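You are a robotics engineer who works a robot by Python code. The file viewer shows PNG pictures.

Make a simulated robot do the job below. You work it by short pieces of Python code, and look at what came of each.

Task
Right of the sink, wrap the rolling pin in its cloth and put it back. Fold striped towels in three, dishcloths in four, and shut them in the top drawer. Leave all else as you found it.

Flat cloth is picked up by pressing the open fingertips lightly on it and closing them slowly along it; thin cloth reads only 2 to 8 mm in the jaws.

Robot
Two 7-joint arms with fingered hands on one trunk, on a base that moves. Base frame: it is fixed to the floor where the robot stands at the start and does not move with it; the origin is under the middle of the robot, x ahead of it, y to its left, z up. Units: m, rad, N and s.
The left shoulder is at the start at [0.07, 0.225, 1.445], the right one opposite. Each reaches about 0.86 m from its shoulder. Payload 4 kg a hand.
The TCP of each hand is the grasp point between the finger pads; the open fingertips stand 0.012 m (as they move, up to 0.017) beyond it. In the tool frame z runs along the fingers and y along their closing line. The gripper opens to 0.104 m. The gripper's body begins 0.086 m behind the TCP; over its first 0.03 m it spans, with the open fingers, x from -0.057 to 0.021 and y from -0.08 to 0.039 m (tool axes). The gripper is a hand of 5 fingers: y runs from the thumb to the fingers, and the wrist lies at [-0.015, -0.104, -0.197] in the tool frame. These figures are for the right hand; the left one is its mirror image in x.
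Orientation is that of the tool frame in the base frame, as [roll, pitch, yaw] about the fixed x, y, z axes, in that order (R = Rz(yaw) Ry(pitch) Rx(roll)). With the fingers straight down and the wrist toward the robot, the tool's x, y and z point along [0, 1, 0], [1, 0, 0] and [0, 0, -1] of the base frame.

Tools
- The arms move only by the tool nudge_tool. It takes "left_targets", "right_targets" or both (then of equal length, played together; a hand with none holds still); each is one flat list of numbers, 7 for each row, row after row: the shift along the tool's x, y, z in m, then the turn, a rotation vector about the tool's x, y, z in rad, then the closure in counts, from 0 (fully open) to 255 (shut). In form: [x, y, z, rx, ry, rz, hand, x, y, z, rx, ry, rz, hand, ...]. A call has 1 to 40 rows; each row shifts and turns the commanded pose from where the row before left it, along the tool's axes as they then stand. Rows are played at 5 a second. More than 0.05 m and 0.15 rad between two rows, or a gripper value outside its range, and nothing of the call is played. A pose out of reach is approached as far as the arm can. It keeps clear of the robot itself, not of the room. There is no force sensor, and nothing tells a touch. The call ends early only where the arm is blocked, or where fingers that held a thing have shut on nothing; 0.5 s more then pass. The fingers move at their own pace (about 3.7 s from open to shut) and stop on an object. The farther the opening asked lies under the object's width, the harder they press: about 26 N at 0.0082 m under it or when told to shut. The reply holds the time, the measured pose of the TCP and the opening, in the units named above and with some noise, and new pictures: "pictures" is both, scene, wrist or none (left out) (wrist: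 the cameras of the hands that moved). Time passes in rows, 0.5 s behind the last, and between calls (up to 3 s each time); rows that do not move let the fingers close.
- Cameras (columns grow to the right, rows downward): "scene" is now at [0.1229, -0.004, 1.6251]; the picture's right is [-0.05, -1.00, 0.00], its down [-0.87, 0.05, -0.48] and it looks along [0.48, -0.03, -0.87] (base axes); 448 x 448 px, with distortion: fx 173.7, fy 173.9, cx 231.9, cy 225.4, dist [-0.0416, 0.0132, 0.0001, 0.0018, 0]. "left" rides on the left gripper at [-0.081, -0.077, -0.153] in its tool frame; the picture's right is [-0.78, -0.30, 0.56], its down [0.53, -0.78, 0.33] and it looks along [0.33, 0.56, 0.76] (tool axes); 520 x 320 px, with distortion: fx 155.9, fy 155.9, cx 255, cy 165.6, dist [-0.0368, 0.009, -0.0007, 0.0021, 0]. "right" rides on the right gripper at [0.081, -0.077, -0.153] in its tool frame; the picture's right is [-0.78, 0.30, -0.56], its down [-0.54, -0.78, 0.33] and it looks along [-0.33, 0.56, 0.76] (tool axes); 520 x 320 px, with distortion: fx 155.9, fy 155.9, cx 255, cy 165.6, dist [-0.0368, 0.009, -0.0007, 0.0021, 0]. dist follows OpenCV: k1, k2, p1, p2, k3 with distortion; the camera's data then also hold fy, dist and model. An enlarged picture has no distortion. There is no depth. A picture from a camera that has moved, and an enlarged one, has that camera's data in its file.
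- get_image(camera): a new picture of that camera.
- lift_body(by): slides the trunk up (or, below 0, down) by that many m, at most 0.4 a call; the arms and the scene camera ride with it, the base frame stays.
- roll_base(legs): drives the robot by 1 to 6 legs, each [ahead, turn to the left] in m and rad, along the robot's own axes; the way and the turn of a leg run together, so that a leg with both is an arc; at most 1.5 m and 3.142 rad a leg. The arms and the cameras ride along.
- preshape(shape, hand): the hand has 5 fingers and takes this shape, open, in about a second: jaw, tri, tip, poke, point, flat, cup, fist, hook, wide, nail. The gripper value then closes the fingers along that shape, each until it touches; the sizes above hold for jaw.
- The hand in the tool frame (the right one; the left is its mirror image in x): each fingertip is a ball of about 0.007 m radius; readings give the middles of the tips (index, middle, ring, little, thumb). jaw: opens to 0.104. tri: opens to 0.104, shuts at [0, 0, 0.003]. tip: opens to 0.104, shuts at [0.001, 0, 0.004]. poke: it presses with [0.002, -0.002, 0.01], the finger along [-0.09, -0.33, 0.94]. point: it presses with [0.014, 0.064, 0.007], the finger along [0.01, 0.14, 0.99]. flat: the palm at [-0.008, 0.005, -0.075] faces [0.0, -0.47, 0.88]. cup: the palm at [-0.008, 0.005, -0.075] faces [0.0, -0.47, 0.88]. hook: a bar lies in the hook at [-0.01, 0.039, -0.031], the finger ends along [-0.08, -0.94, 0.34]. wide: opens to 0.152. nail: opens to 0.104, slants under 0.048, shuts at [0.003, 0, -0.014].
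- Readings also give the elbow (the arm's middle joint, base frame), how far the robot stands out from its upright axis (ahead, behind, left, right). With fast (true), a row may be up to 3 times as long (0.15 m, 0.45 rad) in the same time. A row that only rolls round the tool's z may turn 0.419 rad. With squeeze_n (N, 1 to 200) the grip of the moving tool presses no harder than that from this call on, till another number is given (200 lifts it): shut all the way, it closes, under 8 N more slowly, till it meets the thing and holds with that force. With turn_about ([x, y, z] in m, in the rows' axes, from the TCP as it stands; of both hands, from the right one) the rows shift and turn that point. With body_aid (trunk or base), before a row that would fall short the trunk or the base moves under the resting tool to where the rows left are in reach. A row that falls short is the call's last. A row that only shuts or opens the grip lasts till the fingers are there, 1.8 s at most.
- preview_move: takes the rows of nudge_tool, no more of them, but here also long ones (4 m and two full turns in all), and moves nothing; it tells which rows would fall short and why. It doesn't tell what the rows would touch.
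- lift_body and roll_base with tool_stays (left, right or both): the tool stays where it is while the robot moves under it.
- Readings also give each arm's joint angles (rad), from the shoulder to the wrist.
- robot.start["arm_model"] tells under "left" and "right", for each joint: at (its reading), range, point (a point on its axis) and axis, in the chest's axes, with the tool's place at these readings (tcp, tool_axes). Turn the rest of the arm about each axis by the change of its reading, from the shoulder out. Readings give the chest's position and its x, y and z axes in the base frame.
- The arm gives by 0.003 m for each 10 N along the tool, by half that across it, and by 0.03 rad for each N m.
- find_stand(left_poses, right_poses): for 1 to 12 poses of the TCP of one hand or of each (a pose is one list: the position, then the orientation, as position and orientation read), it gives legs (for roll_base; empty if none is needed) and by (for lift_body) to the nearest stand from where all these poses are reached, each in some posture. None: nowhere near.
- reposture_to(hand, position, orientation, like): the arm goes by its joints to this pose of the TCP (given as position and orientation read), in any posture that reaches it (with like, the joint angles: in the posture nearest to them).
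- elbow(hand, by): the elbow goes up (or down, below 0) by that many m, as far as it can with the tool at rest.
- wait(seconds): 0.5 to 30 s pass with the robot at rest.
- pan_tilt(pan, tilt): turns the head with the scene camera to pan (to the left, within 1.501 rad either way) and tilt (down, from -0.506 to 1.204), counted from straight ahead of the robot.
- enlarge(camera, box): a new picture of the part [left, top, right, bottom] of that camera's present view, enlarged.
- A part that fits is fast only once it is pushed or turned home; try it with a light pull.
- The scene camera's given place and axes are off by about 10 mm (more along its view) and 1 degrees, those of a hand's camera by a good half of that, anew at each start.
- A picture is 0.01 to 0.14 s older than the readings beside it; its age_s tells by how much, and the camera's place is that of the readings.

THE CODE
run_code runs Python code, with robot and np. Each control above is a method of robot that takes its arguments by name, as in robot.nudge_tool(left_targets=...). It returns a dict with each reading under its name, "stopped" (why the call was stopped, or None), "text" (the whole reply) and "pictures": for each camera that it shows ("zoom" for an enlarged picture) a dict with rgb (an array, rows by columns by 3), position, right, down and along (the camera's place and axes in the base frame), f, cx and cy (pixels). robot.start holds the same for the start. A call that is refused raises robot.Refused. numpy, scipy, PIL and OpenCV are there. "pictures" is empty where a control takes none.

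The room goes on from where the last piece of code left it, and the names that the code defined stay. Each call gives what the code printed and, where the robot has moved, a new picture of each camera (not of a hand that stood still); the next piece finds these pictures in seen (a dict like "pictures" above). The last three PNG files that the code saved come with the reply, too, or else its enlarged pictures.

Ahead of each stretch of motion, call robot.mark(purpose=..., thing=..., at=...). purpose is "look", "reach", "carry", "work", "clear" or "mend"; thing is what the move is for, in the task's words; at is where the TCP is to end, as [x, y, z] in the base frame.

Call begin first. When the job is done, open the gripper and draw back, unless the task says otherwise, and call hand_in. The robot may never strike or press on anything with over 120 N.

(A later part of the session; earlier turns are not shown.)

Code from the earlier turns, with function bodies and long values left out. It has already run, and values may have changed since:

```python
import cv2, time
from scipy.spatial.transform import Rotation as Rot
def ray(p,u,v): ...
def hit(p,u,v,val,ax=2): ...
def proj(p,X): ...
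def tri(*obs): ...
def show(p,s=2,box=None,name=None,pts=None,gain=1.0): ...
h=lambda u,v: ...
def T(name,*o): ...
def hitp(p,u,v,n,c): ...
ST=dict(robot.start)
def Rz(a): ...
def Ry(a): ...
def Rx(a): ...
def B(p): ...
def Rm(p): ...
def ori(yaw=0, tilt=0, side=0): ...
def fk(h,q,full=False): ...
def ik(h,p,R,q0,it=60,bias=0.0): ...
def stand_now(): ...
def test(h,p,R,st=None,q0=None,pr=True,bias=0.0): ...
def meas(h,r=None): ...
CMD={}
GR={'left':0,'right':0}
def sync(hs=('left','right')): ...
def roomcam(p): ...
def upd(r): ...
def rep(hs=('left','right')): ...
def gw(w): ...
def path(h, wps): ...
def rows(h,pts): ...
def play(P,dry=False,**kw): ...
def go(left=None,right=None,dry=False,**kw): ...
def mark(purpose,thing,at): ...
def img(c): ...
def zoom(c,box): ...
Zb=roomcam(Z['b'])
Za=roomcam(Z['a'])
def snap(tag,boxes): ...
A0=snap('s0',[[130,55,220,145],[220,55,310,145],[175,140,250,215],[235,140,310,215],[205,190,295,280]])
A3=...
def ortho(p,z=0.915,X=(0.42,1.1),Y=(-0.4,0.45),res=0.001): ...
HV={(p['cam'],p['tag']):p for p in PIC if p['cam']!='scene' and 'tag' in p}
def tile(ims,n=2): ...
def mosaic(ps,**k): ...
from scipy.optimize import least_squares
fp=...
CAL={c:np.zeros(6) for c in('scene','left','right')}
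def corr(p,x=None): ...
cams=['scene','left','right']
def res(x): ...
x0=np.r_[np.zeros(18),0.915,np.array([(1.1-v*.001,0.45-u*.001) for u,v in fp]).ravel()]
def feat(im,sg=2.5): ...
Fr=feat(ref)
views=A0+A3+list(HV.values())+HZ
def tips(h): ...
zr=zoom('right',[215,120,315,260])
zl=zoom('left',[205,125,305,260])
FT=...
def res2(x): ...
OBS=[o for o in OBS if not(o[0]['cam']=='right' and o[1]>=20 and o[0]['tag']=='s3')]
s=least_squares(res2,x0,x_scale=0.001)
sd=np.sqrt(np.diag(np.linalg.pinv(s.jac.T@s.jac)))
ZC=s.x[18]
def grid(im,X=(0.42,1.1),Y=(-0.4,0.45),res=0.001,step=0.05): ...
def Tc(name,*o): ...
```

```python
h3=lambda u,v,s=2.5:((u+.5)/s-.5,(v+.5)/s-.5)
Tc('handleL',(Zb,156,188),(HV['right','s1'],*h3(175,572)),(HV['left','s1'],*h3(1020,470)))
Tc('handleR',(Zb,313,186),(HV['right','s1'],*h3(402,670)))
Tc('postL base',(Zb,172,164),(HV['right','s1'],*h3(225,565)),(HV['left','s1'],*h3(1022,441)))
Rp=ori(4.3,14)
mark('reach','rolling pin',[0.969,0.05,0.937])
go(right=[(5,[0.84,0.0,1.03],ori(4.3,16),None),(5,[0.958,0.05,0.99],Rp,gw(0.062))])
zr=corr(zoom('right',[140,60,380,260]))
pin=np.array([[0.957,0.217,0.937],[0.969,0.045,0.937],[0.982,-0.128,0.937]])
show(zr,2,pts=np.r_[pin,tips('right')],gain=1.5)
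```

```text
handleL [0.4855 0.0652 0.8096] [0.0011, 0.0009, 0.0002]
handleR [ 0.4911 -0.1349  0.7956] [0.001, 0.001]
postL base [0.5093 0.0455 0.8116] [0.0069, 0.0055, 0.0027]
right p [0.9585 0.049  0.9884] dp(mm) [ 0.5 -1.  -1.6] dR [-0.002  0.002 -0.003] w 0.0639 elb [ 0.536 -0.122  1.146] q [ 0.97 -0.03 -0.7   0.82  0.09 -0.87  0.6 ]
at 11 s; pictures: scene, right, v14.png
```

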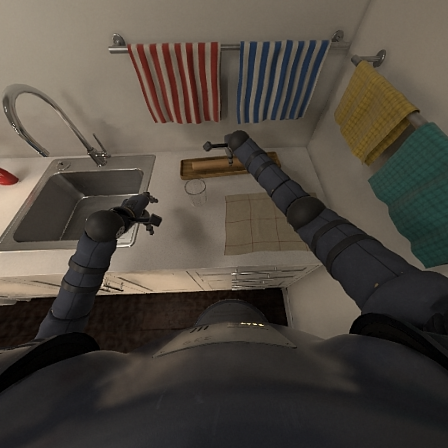

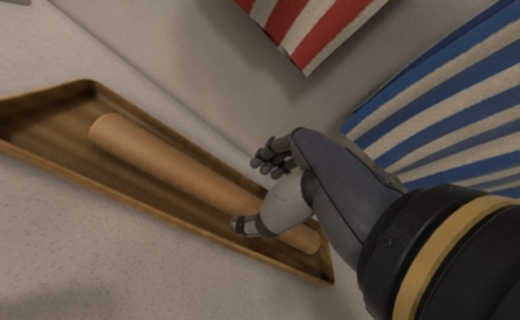

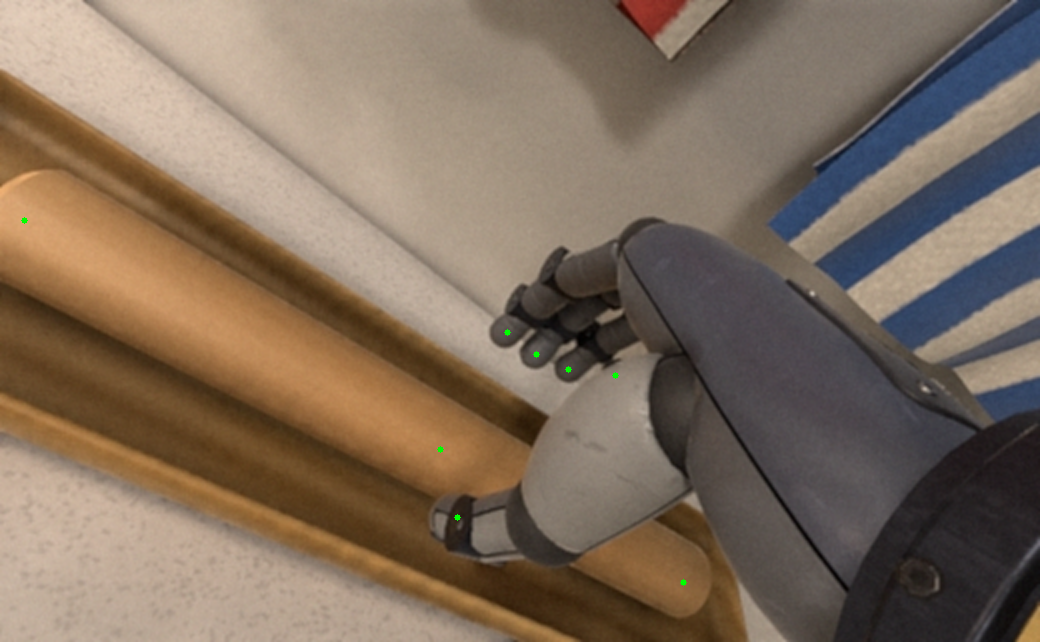

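```python
TW=[zoom('right',[200,0,400,160]),zoom('right',[320,20,520,220])]
go(right=[(5,[0.969,0.05,0.9365],Rp,None)])
r=go(right=[(1,None,None,255)],squeeze_n=22)
print(ST['right_fingertips'])
mark('carry','rolling pin',[0.645,-0.112,0.936])
r=go(right=[(4,[0.955,0.048,0.985],Rp,None)])
zr=corr(img('right'));show(zr,2,gain=1.4)
```

```text
right p [0.9691 0.0495 0.9374] dp(mm) [ 0.1 -0.5  0.9] dR [-0.002  0.002 -0.003] w 0.0639 elb [ 0.549 -0.106  1.171] q [ 1.06 -0.06 -0.99  0.51  0.25 -0.63  0.74]
right p [0.9691 0.0495 0.9342] dp(mm) [ 0.1 -0.5 -2.3] dR [-0.003  0.002  0.001] w 0.0338 elb [ 0.548 -0.106  1.169] q [ 1.06 -0.06 -0.99  0.52  0.24 -0.63  0.74]
[[0.006, 0.0222, 0.0047], [-0.0116, 0.0225, 0.0041], [-0.0279, 0.0244, 0.0001], [-0.0429, 0.04, -0.0114], [0.0003, -0.0269, 0.0032]]
right p [0.955  0.0483 0.9841] dp(mm) [-0.   0.3 -0.9] dR [-0.002  0.002 -0.002] w 0.0332 elb [ 0.545 -0.146  1.161] q [ 1.03  0.06 -0.96  0.85  0.24 -0.86  0.76]
at 17 s; pictures: scene, right, v15.png
```

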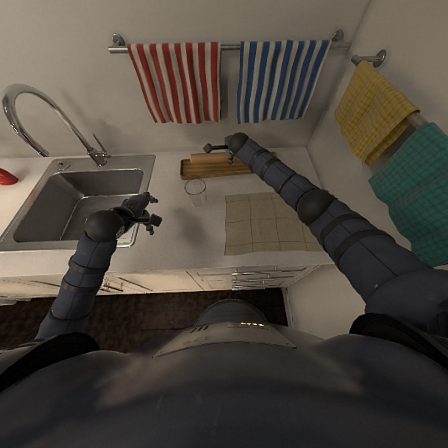

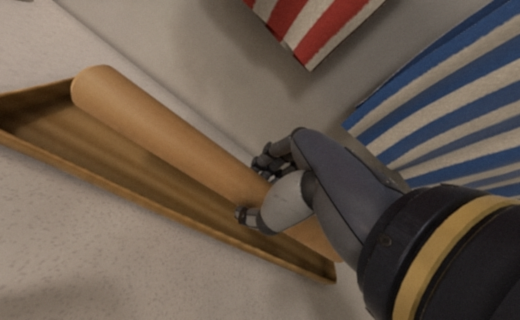

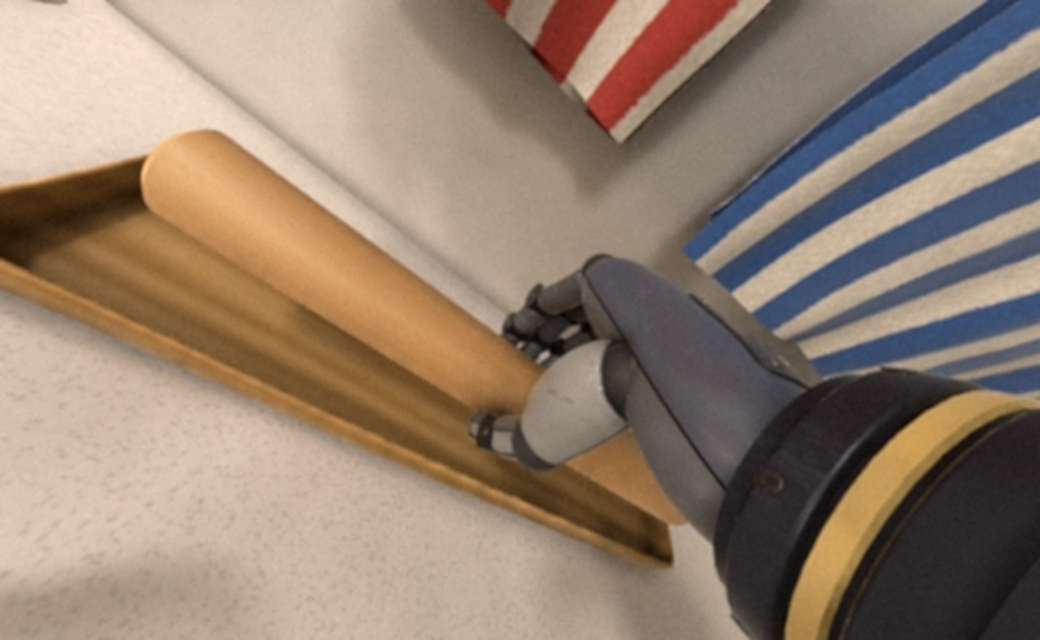

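```python
zs=corr(zoom('scene',[180,125,290,185]));zh=corr(zoom('right',[55,50,365,280]))
def cyl_pts(c,d,r,cam,L=0.173):
    out=[]
    for t in np.linspace(-L,L,9):
        X=c+t*d;n=np.cross(d,X-cam['position']);n/=np.linalg.norm(n);out+=[X+r*n,X-r*n]
    return np.array(out)
p,R=meas('right');c=p-0.005*R[:,0]
show(zs,2,pts=cyl_pts(c,R[:,0],0.02,zs),gain=1.4);show(zh,2,pts=cyl_pts(c,R[:,0],0.02,zh),gain=1.4)
```

```text
at 17 s; pictures: v16.png, v17.png
```

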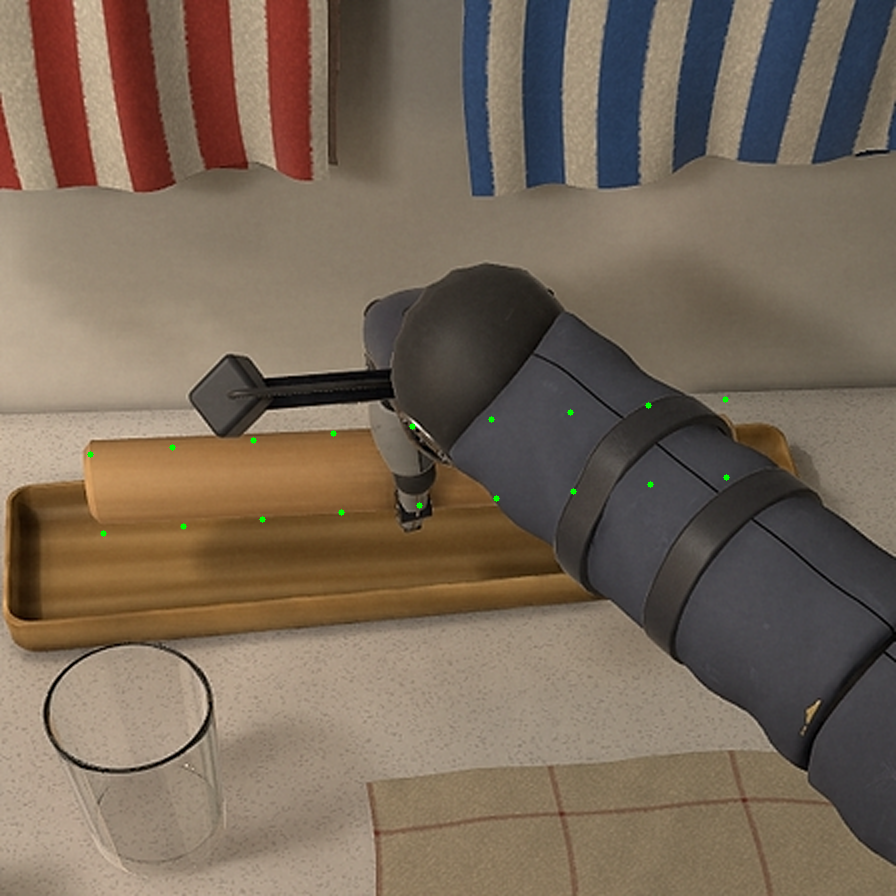

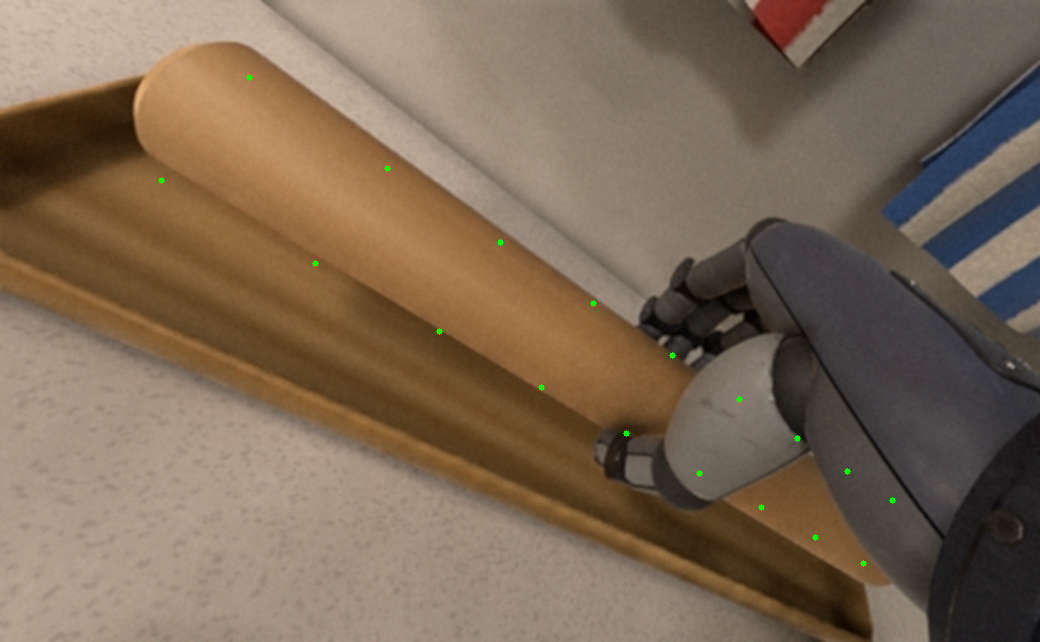

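```python
Rq=ori(-0.5,8,-2)
W=[(5,[0.90,-0.07,0.99],ori(2,12,-1),None),(7,[0.68,-0.112,0.975],Rq,None),(4,[0.648,-0.112,0.942],Rq,None),(3,[0.648,-0.112,0.9312],Rq,None)]
go(right=W)
zs=corr(zoom('scene',[210,175,330,265]));zh=corr(img('right'))
p,R=meas('right');c=p-0.005*R[:,0]
show(zs,2,gain=1.4);show(zh,2,pts=cyl_pts(c,np.array([0.009,1,0]),0.02,zh),gain=1.4)
```

```text
STOPPED: stopped in row 9 (right hand): the arm was blocked; the commanded pose is now the measured one
t: 18.8
left_position: [0.6717, 0.3001, 0.9945]
left_orientation: [2.969, 0.002, 1.529]
left_width: 0.1038
left_shape: jaw
left_fingertips: [[-0.0065, 0.0581, 0.0029], [0.0114, 0.0587, 0.0035], [0.0277, 0.06, 0.0007], [0.0431, 0.0564, -0.0189], [0.0002, -0.0589, 0.0022]]
left_joint angles: [-0.003, 0.567, -0.175, 2.274, 0.243, -1.34, 0.492]
left_elbow: [0.295, 0.467, 1.039]
right_position: [0.8344, -0.1251, 0.9876]
right_orientation: [2.95, 0.02, 1.534]
right_width: 0.0329
right_shape: jaw
right_fingertips: [[0.006, 0.0222, 0.0047], [-0.0105, 0.0221, 0.0041], [-0.027, 0.0229, 0.0008], [-0.0429, 0.04, -0.0114], [0.0002, -0.0281, 0.0032]]
right_joint angles: [0.771, 0.55, -0.892, 1.613, 0.3, -1.154, 0.834]
right_elbow: [0.453, -0.324, 1.121]
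right joints allow a turn about the tool's z of: [2.443, -2.269]
trunk travel left (down, up): [-0.815, 0.125]
robot x, y, heading: [0.1877, 0.0745, -0.044]
stands out: [0.71, 0.27, 0.48, 0.46]
chest position: [0.1896, 0.0727, 1.3195]
chest axes: [[0.9991, -0.0435, -0.0005], [0.0435, 0.9991, -0.0007], [0.0006, 0.0007, 1.0]]
head pan, tilt: [-0.054, 1.065]
stopped in row 9 (right hand): the arm was blocked; the commanded pose is now the measured one
right p [ 0.8394 -0.0858  0.9876] dp(mm) [191.4  26.2  56.4] dR [ 0.014 -0.052  0.025] w 0.0329 elb [ 0.468 -0.302  1.121] q [ 0.77  0.55 -0.89  1.61  0.3  -1.15  0.83]
at 19 s; pictures: scene, right, v18.png, v19.png
```

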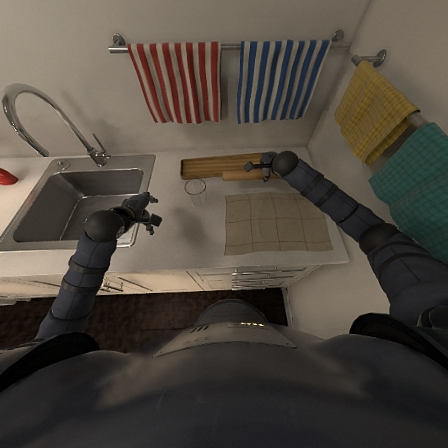

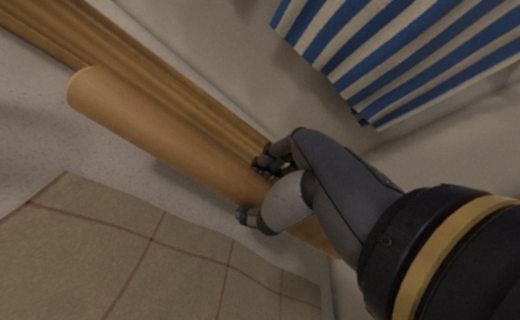

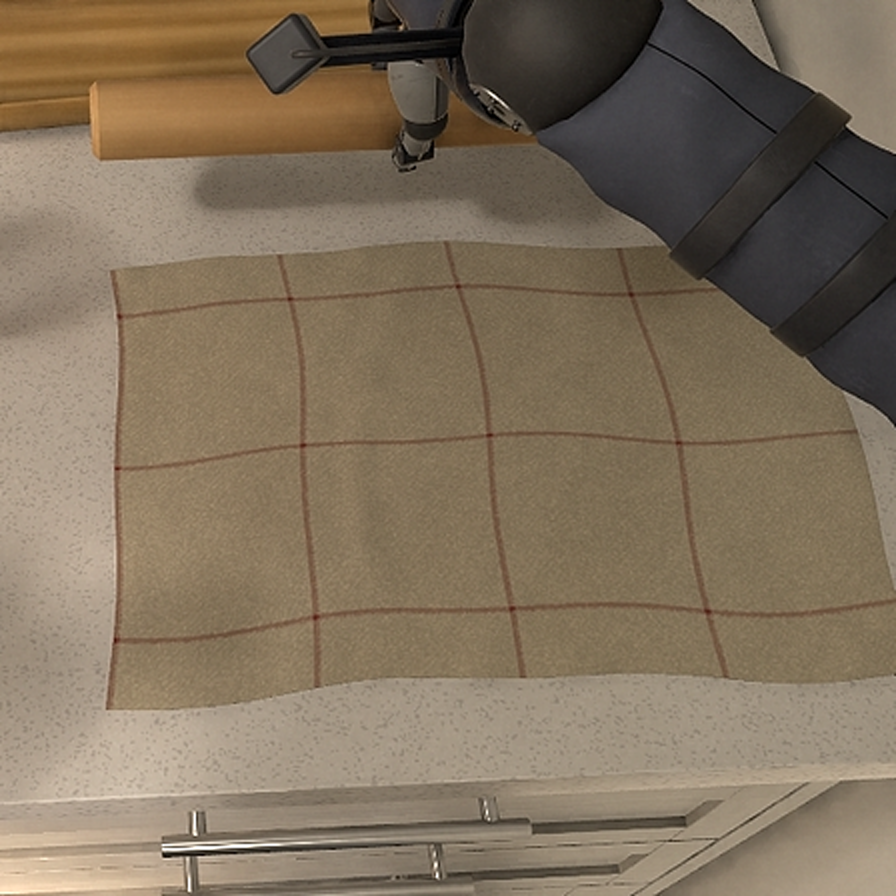

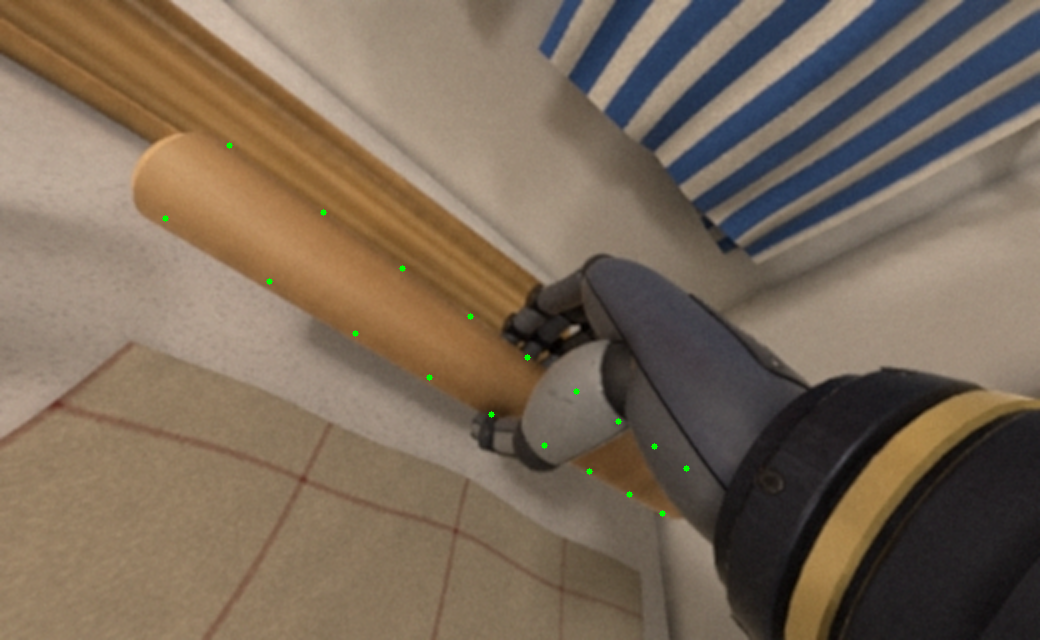

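```python
sync(['right']);GR['right']=255
q4=[1.03,0.06,-0.96,0.85,0.24,-0.86,0.76];q=q4
p0=np.array([0.955,0.048,0.985]);p1,R1=meas('right')
for t in np.linspace(0.1,1,10):
    q,e,P=test('right',p0+(p1-p0)*t,R1 if t>.5 else Rp,q0=q,pr=t>.95)
def swivel(h,q,dz):
    q=np.array(q,float);x0,R0_,P,A=fk(h,q);z0=P[3][2]
    for k in range(200):
        x,R,P,A=fk(h,q)
        J=np.r_[np.cross(A,x-P).T,A.T];n=np.linalg.svd(J)[2][-1]
        g=(fk(h,q+1e-3*n)[2][3][2]-P[3][2])/1e-3
        need=z0+dz-P[3][2]
        if abs(need)<1e-3 or abs(g)<5e-3: break
        q,_=ik(h,x0,R0_,q+n*np.clip(need/g,-.03,.03))
    return q
W=[(6,[0.68,-0.112,0.975],Rq,None),(4,[0.648,-0.112,0.942],Rq,None),(3,[0.648,-0.112,0.9312],Rq,None)]
for dz in(-0.04,-0.06,-0.07):
    q=swivel('right',ST['right_joint angles'],dz);print(dz);test('right',*CMD['right'],q0=q)
    for i,(p,R,g) in enumerate(path('right',W)): q,e,P=test('right',p,R,q0=q,pr=i in(4,12))
for p,R in[([0.56,-0.22,0.92],ori(5,10))]: test('right',p,R,q0=q)
```

```text
right [ 0.8394 -0.0858  0.9876] err 0.000 q [ 0.77  0.55 -0.89  1.61  0.3  -1.15  0.83] elb [ 0.468 -0.301  1.12 ] wr [ 0.699 -0.099  1.162]
-0.04
right [ 0.8394 -0.0858  0.9876] err 0.000 q [ 0.63  0.42 -0.64  1.61  0.21 -1.2   0.63] elb [ 0.45  -0.266  1.082] wr [ 0.699 -0.099  1.162]
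right [ 0.7    -0.1101  0.9784] err 0.000 q [ 0.32  0.62 -0.6   2.11  0.16 -1.39  0.77] elb [ 0.359 -0.327  1.064] wr [ 0.568 -0.117  1.159]
right [ 0.648  -0.112   0.9312] err 0.000 q [ 0.12  0.68 -0.62  2.17  0.02 -1.29  0.87] elb [ 0.306 -0.341  1.059] wr [ 0.517 -0.119  1.112]
-0.06
right [ 0.8394 -0.0858  0.9876] err 0.000 q [ 0.56  0.32 -0.5   1.61  0.14 -1.22  0.5 ] elb [ 0.44  -0.238  1.061] wr [ 0.699 -0.099  1.162]
right [ 0.7    -0.1101  0.9784] err 0.000 q [ 0.23  0.49 -0.45  2.11  0.1  -1.41  0.61] elb [ 0.341 -0.29   1.036] wr [ 0.568 -0.117  1.159]
right [ 0.648  -0.112   0.9312] err 0.000 q [ 0.02  0.53 -0.46  2.17 -0.01 -1.3   0.68] elb [ 0.28  -0.303  1.031] wr [ 0.517 -0.119  1.112]
-0.07
right [ 0.8394 -0.0858  0.9876] err 0.000 q [ 0.53  0.25 -0.41  1.61  0.1  -1.23  0.42] elb [ 0.435 -0.217  1.051] wr [ 0.699 -0.099  1.162]
right [ 0.7    -0.1101  0.9784] err 0.000 q [ 0.18  0.39 -0.36  2.11  0.06 -1.42  0.5 ] elb [ 0.331 -0.263  1.021] wr [ 0.568 -0.117  1.159]
right [ 0.648  -0.112   0.9312] err 0.000 q [-0.03  0.43 -0.37  2.17 -0.03 -1.29  0.56] elb [ 0.266 -0.274  1.016] wr [ 0.517 -0.119  1.112]
right [ 0.56 -0.22  0.92] err 0.000 q [-0.6   0.81  0.02  2.3   0.25 -0.81  0.57] elb [ 0.146 -0.382  1.12 ] wr [ 0.425 -0.247  1.096]
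at 19 s; pictures: none, as the robot has not moved
```

```python
WALLY=-0.36
def simarm(h,pts,q=None,st=None):
    q=ST[h+'_joint angles'] if q is None else q;out=[];p0,R0_=CMD[h]
    for p,R,g in pts:
        q,e,P=test(h,(p+p0)/2,Rot.from_matrix([R,R0_]).mean().as_matrix(),st=st,q0=q,pr=False)
        q,e,P=test(h,p,R,st=st,q0=q,pr=False);out.append((q,e,P,p,R));p0,R0_=p,R
    return out
def campos(h,p,R): return p+R@np.array([0.081 if h=='right' else -0.081,-0.077,-0.153])
def clear(h,sim):
    wl=9;rl=9;ey=9
    for q,e,P,p,R in sim:
        S_=np.r_[np.linspace(P[1],P[3],6),np.linspace(P[3],P[5],6),np.linspace(P[5],p+R@[-0.015*(1 if h=='right' else -1),-0.01,-0.09],4)]
        rad=np.r_[[.06]*6,[.06],[.045]*5,[.045]*4]
        wl=min(wl,(S_[:,1]-rad-WALLY).min())
        d=np.c_[S_[:,0]-np.clip(S_[:,0],0.32,0.94),S_[:,1]+0.30,S_[:,2]-np.clip(S_[:,2],SIDEZ,1.33)]
        rl=min(rl,(np.linalg.norm(d,axis=1)-rad-0.012).min())
    return wl,rl,max(s[1] for s in sim)
SIDEZ=1.16
_play=play
def play(P,dry=False,force=False,**kw):
    n=max(len(v) for v in P.values());sims={}
    for h in P:
        P[h]=P[h]+[P[h][-1]]*(n-len(P[h]));sims[h]=simarm(h,P[h]);wl,rl,e=clear(h,sims[h])
        bad=wl<0.015 or rl<0.005 or e>0.004
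        if dry or bad: print(h,'wall %.3f rail %.3f ikerr %.3f'%(wl,rl,e),'end elbow',sims[h][-1][2][3],'q',sims[h][-1][0].round(2),'min|q6| %.2f'%min(abs(s[0][5]) for s in sims[h]))
        if bad and not(dry or force): raise RuntimeError('clearance')
    if dry:
        if len(P)==2: print('cam gap',min(np.linalg.norm(campos('left',*a[:2])-campos('right',*b[:2])) for a,b in zip(P['left'],P['right'])))
        for h in P:
            rw=rows(h,P[h]);print(h,'rows',n,'step %.3f turn %.3f'%(np.linalg.norm(rw[:,:3],axis=1).max(),np.linalg.norm(rw[:,3:6],axis=1).max()))
        print(robot.preview_move(**{h+'_targets':rows(h,P[h][:40]).ravel().tolist() for h in P})['text'].split('\n')[0]);return
    r=_play(P,False,**kw)
    if r['stopped']: sync(list(P))
    return r
def elb(h,by):
    r=upd(robot.elbow(hand=h,by=by));rep([h])
mark('mend','rolling pin',CMD['right'][0])
elb('right',-0.085)
go(right=W,dry=True)
```

```text
right p [ 0.8397 -0.0867  0.9878] dp(mm) [ 0.3 -1.   0.2] dR [-0.     0.001 -0.   ] w 0.0329 elb [ 0.427 -0.188  1.041] q [ 0.49  0.15 -0.29  1.61  0.03 -1.24  0.3 ]
right wall 0.069 rail 0.045 ikerr 0.000 end elbow [ 0.2493 -0.2306  1.0014] q [-0.08  0.28 -0.26  2.17 -0.06 -1.28  0.39] min|q6| 1.26
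right rows 13 step 0.037 turn 0.014
every row is in reach
at 21 s; pictures: scene
```

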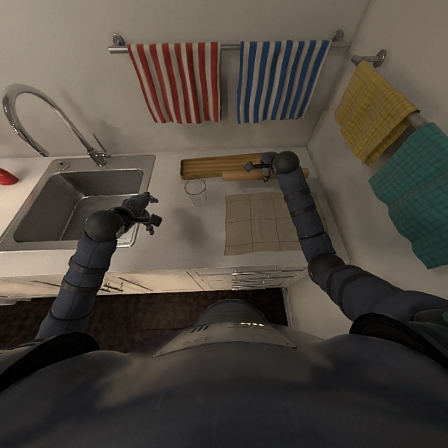

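```python
mark('carry','rolling pin',[0.648,-0.112,0.931])
go(right=W)
zs=corr(zoom('scene',[210,175,330,265]));zh=corr(img('right'))
p,R=meas('right');c=p-0.005*R[:,0]
show(zs,2,gain=1.4);show(zh,2,pts=cyl_pts(c,np.array([0.009,1,0]),0.02,zh),gain=1.4)
```

```text
right p [ 0.6481 -0.114   0.9311] dp(mm) [ 0.1 -2.  -0.1] dR [-0.001  0.003  0.007] w 0.0329 elb [ 0.256 -0.252  1.008] q [-0.06  0.35 -0.3   2.17 -0.04 -1.29  0.45]
at 24 s; pictures: scene, right, v20.png, v21.png
```

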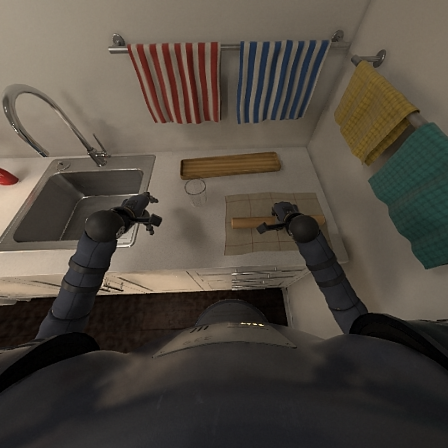

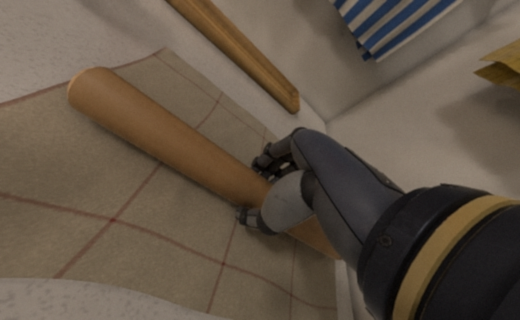

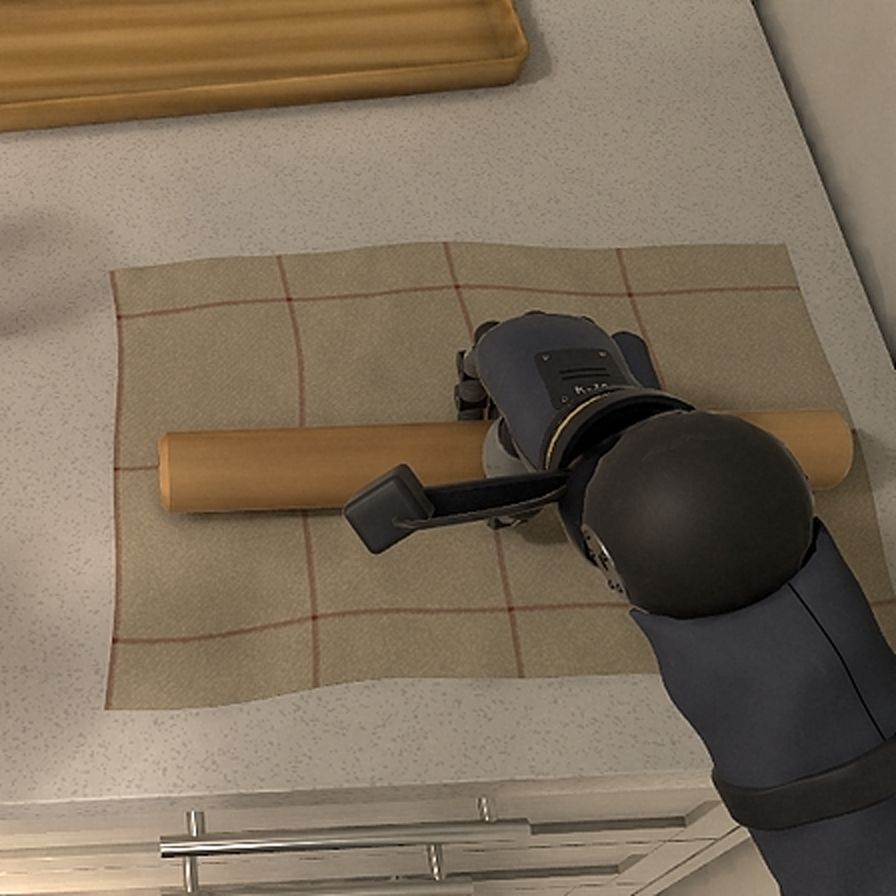

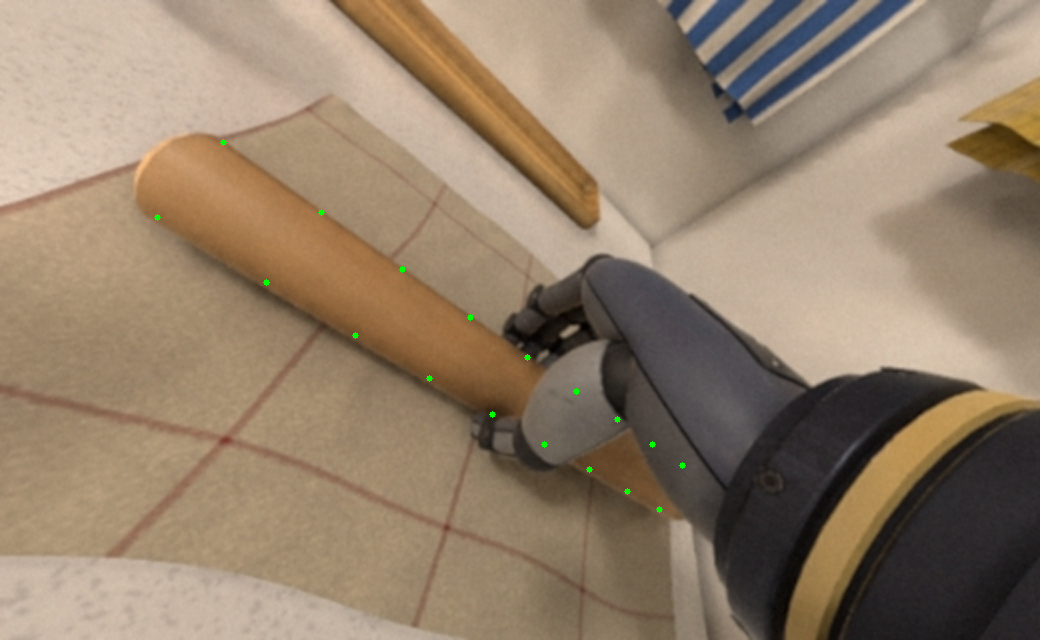

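```python
def trial(h,wps,st=None,q=None):
    pts=path(h,wps)
    if st is not None:
        s0=np.array(stand_now());q=ST[h+'_joint angles'] if q is None else q
        for t in np.linspace(0,1,8): q,e,P=test(h,*CMD[h],st=tuple(s0+(np.array(st)-s0)*t),q0=q,pr=False)
    sim=simarm(h,pts,q=q,st=st);print(h,st,np.round(clear(h,sim),3),'elb',sim[-1][2][3],'q',sim[-1][0].round(2));return sim
WR=[(3,[0.645,-0.114,0.985],None,None),(6,[0.556,-0.21,0.95],ori(0,0),None),(2,[0.556,-0.21,0.922],None,None)]
for st in[None,(0.185,0.08,0,1.40),(0.12,0.08,0,1.32),(0.185,0.08,-0.2,1.32),(0.185,0.14,-0.15,1.32)]:
    sim=trial('right',WR,st)
    for dz in(-0.02,-0.04,-0.06):
        test('right',*sim[-1][3:5],st=st,q0=swivel('right',sim[-1][0],dz))
```

```text
right None [-0.021  0.005  0.   ] elb [ 0.1613 -0.3129  1.0522] q [-0.41  0.53  0.06  2.32  0.33 -1.23  0.33]
right [ 0.556 -0.21   0.922] err 0.000 q [-0.4   0.4   0.13  2.32  0.32 -1.28  0.19] elb [ 0.157 -0.275  1.033] wr [ 0.452 -0.225  1.119]
right [ 0.556 -0.21   0.922] err 0.000 q [-0.37  0.21  0.22  2.32  0.3  -1.34 -0.01] elb [ 0.16  -0.217  1.012] wr [ 0.452 -0.225  1.119]
right [ 0.556 -0.21   0.922] err 0.000 q [-0.28 -0.09  0.37  2.32  0.24 -1.43 -0.33] elb [ 0.184 -0.123  0.998] wr [ 0.452 -0.225  1.119]
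right (0.185, 0.08, 0, 1.4) [-0.031 -0.021  0.   ] elb [ 0.1574 -0.3226  1.1388] q [-0.43  0.57 -0.09  2.11  0.22 -0.96  0.43]
right [ 0.556 -0.21   0.922] err 0.000 q [-0.44  0.42  0.01  2.11  0.24 -1.    0.24] elb [ 0.146 -0.28   1.119] wr [ 0.452 -0.225  1.119]
right [ 0.556 -0.21   0.922] err 0.000 q [-0.42  0.23  0.13  2.11  0.26 -1.05  0.01] elb [ 0.142 -0.221  1.099] wr [ 0.452 -0.225  1.119]
right [ 0.556 -0.21   0.922] err 0.000 q [-0.34 -0.1   0.34  2.11  0.25 -1.14 -0.39] elb [ 0.162 -0.117  1.084] wr [ 0.452 -0.225  1.119]
right (0.12, 0.08, 0, 1.32) [-0.009  0.011  0.   ] elb [ 0.1642 -0.303   1.0309] q [-0.16  0.5  -0.02  2.15  0.34 -1.3   0.29]
right [ 0.556 -0.21   0.922] err 0.000 q [-0.15  0.35  0.07  2.15  0.3  -1.35  0.14] elb [ 0.162 -0.26   1.011] wr [ 0.452 -0.225  1.119]
right [ 0.556 -0.21   0.922] err 0.000 q [-0.11  0.08  0.23  2.15  0.22 -1.42 -0.15] elb [ 0.173 -0.175  0.991] wr [ 0.452 -0.225  1.119]
right [ 0.556 -0.21   0.922] err 0.000 q [-0.09 -0.01  0.29  2.15  0.18 -1.44 -0.25] elb [ 0.18  -0.146  0.99 ] wr [ 0.452 -0.225  1.119]
right (0.185, 0.08, -0.2, 1.32) [0.004 0.014 0.   ] elb [ 0.1639 -0.2908  1.0223] q [-0.12  0.46 -0.2   2.21  0.29 -1.32  0.24]
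right [ 0.556 -0.21   0.922] err 0.000 q [-0.15  0.28 -0.08  2.21  0.25 -1.37  0.05] elb [ 0.164 -0.235  1.003] wr [ 0.452 -0.225  1.119]
right [ 0.556 -0.21   0.922] err 0.000 q [-0.15  0.01  0.07  2.21  0.18 -1.43 -0.22] elb [ 0.178 -0.154  0.991] wr [ 0.452 -0.225  1.119]
right [ 0.556 -0.21   0.922] err 0.000 q [-0.15  0.01  0.07  2.21  0.18 -1.43 -0.22] elb [ 0.178 -0.154  0.991] wr [ 0.452 -0.225  1.119]
right (0.185, 0.14, -0.15, 1.32) [0.018 0.014 0.   ] elb [ 0.1523 -0.2733  1.0516] q [-0.22  0.61 -0.01  2.17  0.49 -1.21  0.2 ]
right [ 0.556 -0.21   0.922] err 0.000 q [-0.22  0.49  0.06  2.17  0.47 -1.27  0.08] elb [ 0.154 -0.24   1.032] wr [ 0.452 -0.225  1.119]
right [ 0.556 -0.21   0.922] err 0.000 q [-0.2   0.33  0.15  2.17  0.43 -1.34 -0.07] elb [ 0.162 -0.196  1.012] wr [ 0.452 -0.225  1.119]
right [ 0.556 -0.21   0.922] err 0.000 q [-0.14  0.07  0.3   2.17  0.35 -1.45 -0.33] elb [ 0.189 -0.118  0.992] wr [ 0.452 -0.225  1.119]
at 24 s; pictures: none, as the robot has not moved
```

```python
mark('clear','rolling pin',[0.645,-0.114,0.98])
go(right=[(1,[0.648,-0.112,0.9302],None,None),(5,None,None,gw(0.056)),(4,[0.643,-0.114,0.98],None,None)])
mark('reach','cloth',[0.565,-0.205,0.921])
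elb('right',-0.022)
RR=ori(0,0,4);RL=ori(0,0,-6)
WR=[(5,[0.575,-0.18,0.975],None,None),(5,[0.565,-0.205,0.935],RR,gw(0.044))]
WR=[(6,[0.575,-0.19,0.972],ori(0,2,3),gw(0.044)),(8,[0.565,-0.205,0.935],RR,None)]
WL=[(6,[0.575,0.17,0.985],ori(1,4,-3),gw(0.07)),(5,[0.565,0.015,0.96],RL,gw(0.044)),(3,[0.565,0.005,0.935],RL,None)]
go(left=WL,right=WR,dry=True)
```

```text
right p [ 0.643  -0.1167  0.9799] dp(mm) [-0.  -2.7 -0.1] dR [-0.001  0.002  0.007] w 0.0558 elb [ 0.275 -0.254  1.009] q [-0.    0.36 -0.28  2.29  0.01 -1.46  0.43]
right p [ 0.6435 -0.1165  0.9794] dp(mm) [ 0.5 -2.5 -0.6] dR [0.001 0.003 0.007] w 0.0558 elb [ 0.26  -0.188  0.992] q [-0.05  0.14 -0.15  2.29 -0.05 -1.45  0.2 ]
left wall 0.344 rail 0.285 ikerr 0.000 end elbow [0.2893 0.2613 0.9937] q [ 0.07 -0.09 -0.91  1.98 -0.44 -1.59  0.83] min|q6| 1.36
right wall 0.059 rail 0.015 ikerr 0.000 end elbow [ 0.1728 -0.2395  1.0141] q [-0.33  0.28  0.22  2.32  0.4  -1.37  0.07] min|q6| 1.37
cam gap 0.07534332534010285
left rows 14 step 0.040 turn 0.025
right rows 14 step 0.024 turn 0.032
every row is in reach
at 29 s; pictures: scene, right
```

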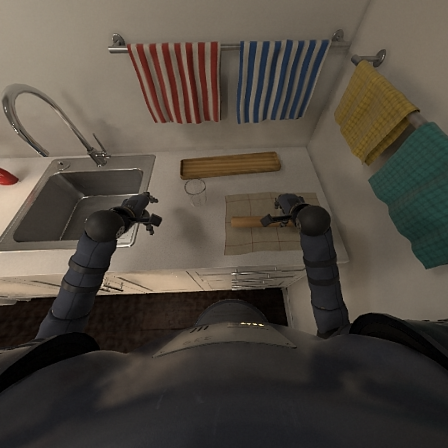

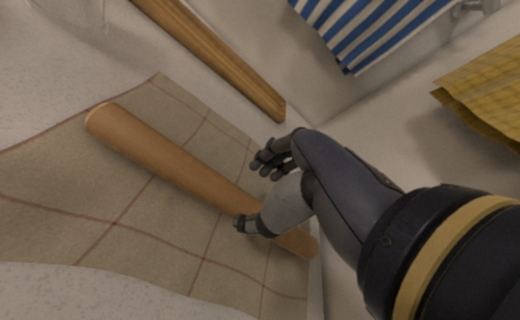

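```python
sync()
go(left=WL,right=WR)
zs=corr(zoom('scene',[200,175,330,275]));a=corr(zoom('right',[130,90,350,300]));b=corr(zoom('left',[170,90,390,300]))
def drop(h,z=None):
    t=tips(h);u=t.copy();u[:,2]=ZC if z is None else z;return u
print(tips('right'),tips('left'))
show(zs,2,gain=1.4);show(a,1.6,pts=drop('right'),gain=1.5);show(b,1.6,pts=drop('left'),gain=1.5)
```

```text
left p [0.5642 0.005  0.9347] dp(mm) [-0.8  0.  -0.3] dR [-0.001 -0.002  0.   ] w 0.0431 elb [0.322 0.286 0.997] q [ 0.17 -0.01 -1.    1.98 -0.35 -1.63  0.96]
right p [ 0.5651 -0.2053  0.935 ] dp(mm) [ 0.1 -0.3  0. ] dR [-0.004 -0.004 -0.002] w 0.0443 elb [ 0.169 -0.261  1.023] q [-0.35  0.35  0.18  2.32  0.4  -1.33  0.15]
[[ 0.5947 -0.1986  0.9308]
 [ 0.5943 -0.2165  0.9303]
 [ 0.5951 -0.2338  0.9338]
 [ 0.5969 -0.2479  0.9443]
 [ 0.5357 -0.2045  0.9315]] [[ 0.5928 -0.0015  0.9311]
 [ 0.5935  0.0148  0.9296]
 [ 0.5944  0.032   0.9312]
 [ 0.5955  0.0485  0.9422]
 [ 0.5338  0.0046  0.9315]]
at 32 s; pictures: scene, right, left, v22.png, v23.png, v24.png
```

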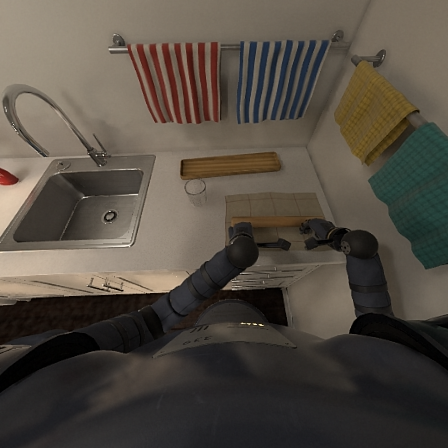

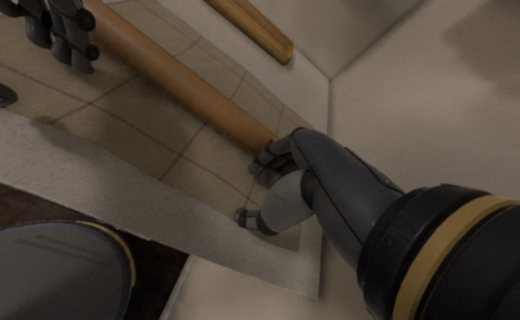

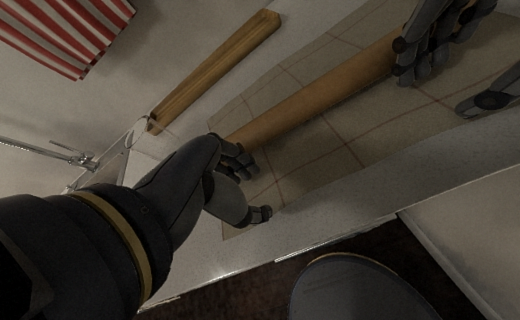

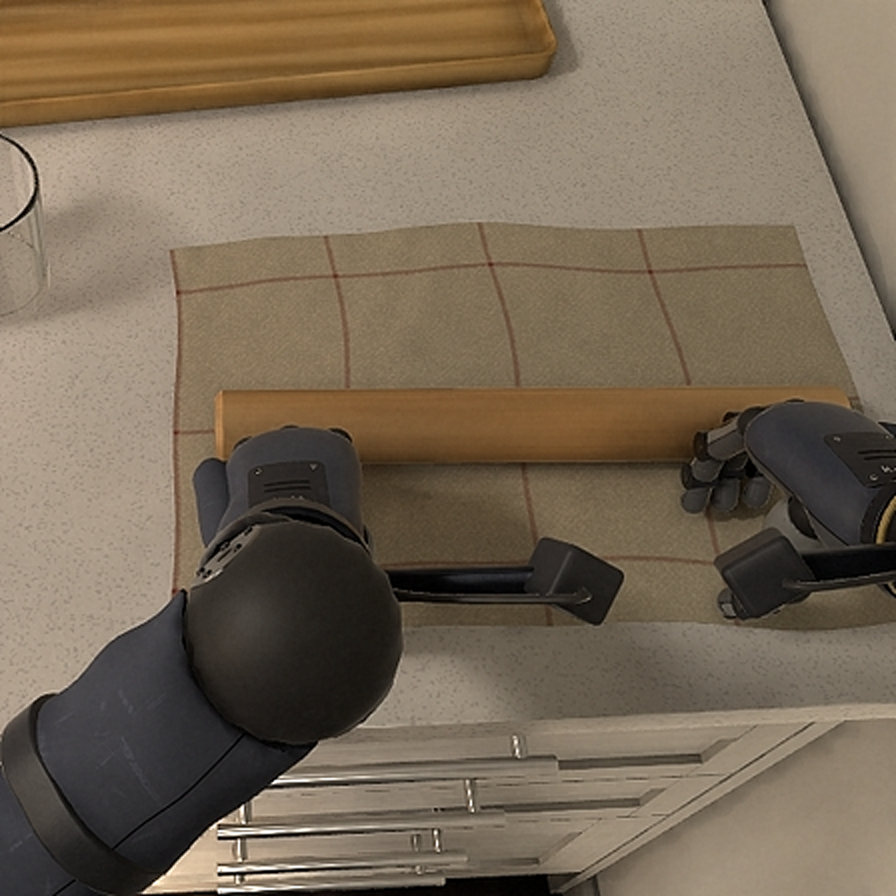

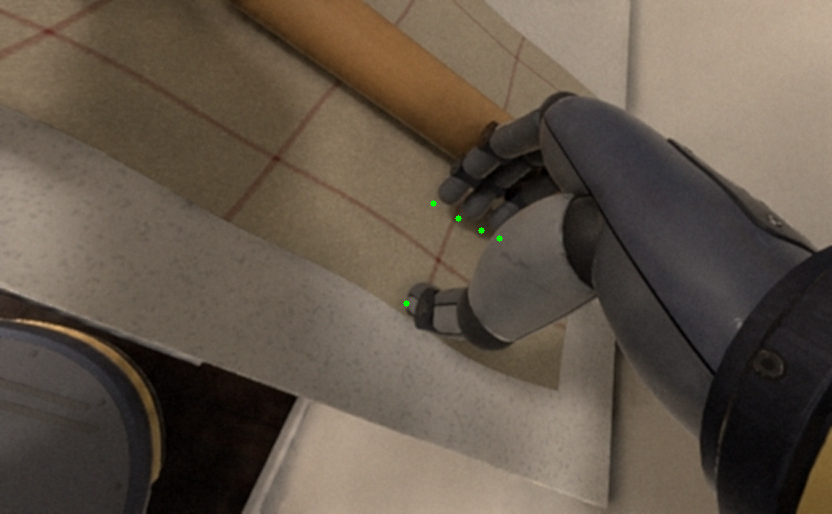

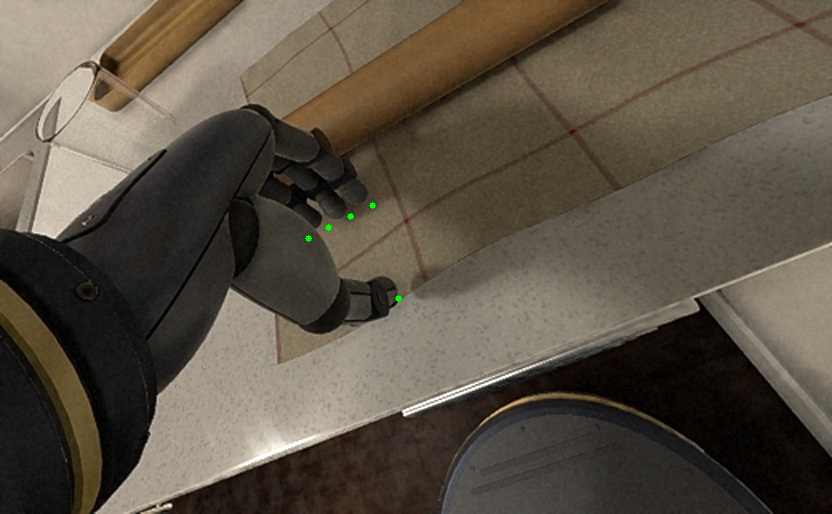

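```python
go(left=[(3,[0.569,0.005,0.9205],None,None)],right=[(3,[0.569,-0.205,0.9205],None,None)])
print(tips('right'),tips('left'))
```

```text
left p [0.5683 0.0053 0.923 ] dp(mm) [-0.7  0.3  2.5] dR [-0.003 -0.007 -0.   ] w 0.0434 elb [0.32  0.289 0.996] q [ 0.17  0.   -1.    1.95 -0.35 -1.59  0.97]
right p [ 0.5688 -0.2052  0.9227] dp(mm) [-0.2 -0.2  2.2] dR [-0.004 -0.007 -0.002] w 0.0443 elb [ 0.168 -0.258  1.023] q [-0.35  0.34  0.17  2.28  0.39 -1.28  0.14]
[[ 0.5984 -0.1986  0.9186]
 [ 0.5976 -0.2161  0.9189]
 [ 0.5988 -0.2337  0.9216]
 [ 0.6006 -0.2479  0.9321]
 [ 0.5394 -0.2044  0.9191]] [[ 0.5969 -0.0012  0.9196]
 [ 0.5959  0.0159  0.9189]
 [ 0.5985  0.0323  0.9196]
 [ 0.6001  0.0491  0.9306]
 [ 0.5379  0.0049  0.9196]]
at 33 s; pictures: scene, right, left
```

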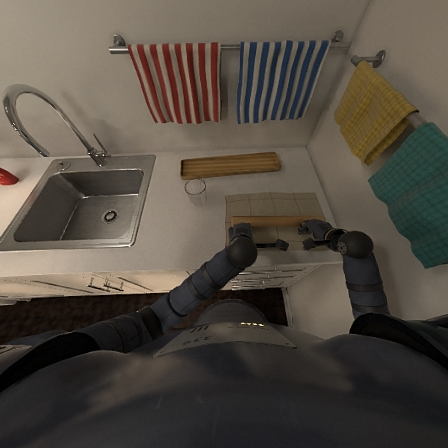

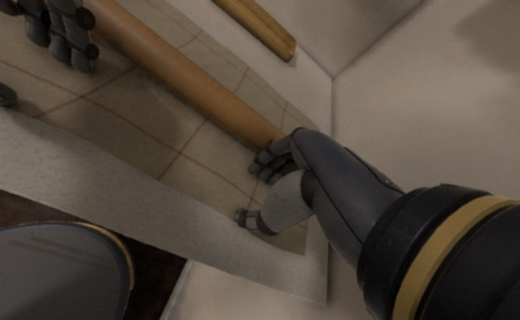

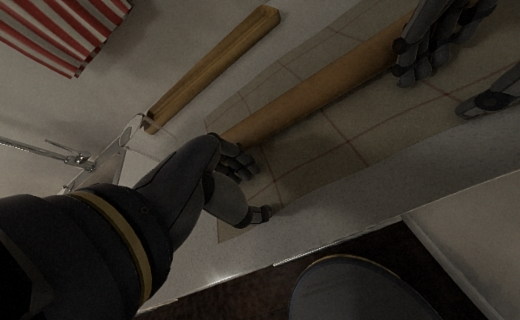

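```python
def lin(h,n,dp,g1,hold=0):
    p,R=CMD[h];g=GR[h]
    return [(p+np.array(dp)*min(1,(i+1)/n),R,g+(g1-g)*min(1,(i+1)/n)) for i in range(n+hold)]
mark('work','cloth',[0.589,-0.205,0.921])
play({h_:lin(h_,10,[0.02,0,0.0005],255,3) for h_ in('left','right')},squeeze_n=20)
def hands(s=1.6,box=(130,90,350,300),gain=1.6):
    a=corr(zoom('right',box));b=corr(zoom('left',[520-box[2],box[1],520-box[0],box[3]]))
    show(np.hstack([b['rgb'],a['rgb']]),s,gain=gain);return b,a
hands();zs=corr(zoom('scene',[200,175,330,275]));show(zs,2,gain=1.4)
```

```text
left p [0.5894 0.0046 0.9234] dp(mm) [ 0.4 -0.4  2.4] dR [-0.003 -0.007 -0.   ] w 0.0 elb [0.332 0.285 0.999] q [ 0.2  -0.02 -0.96  1.9  -0.32 -1.57  0.95]
right p [ 0.5893 -0.2051  0.9232] dp(mm) [ 0.3 -0.1  2.2] dR [-0.004 -0.009 -0.002] w 0.0015 elb [ 0.191 -0.26   1.017] q [-0.28  0.35  0.14  2.23  0.39 -1.3   0.14]
at 37 s; pictures: scene, right, left, v25.png, v26.png
```

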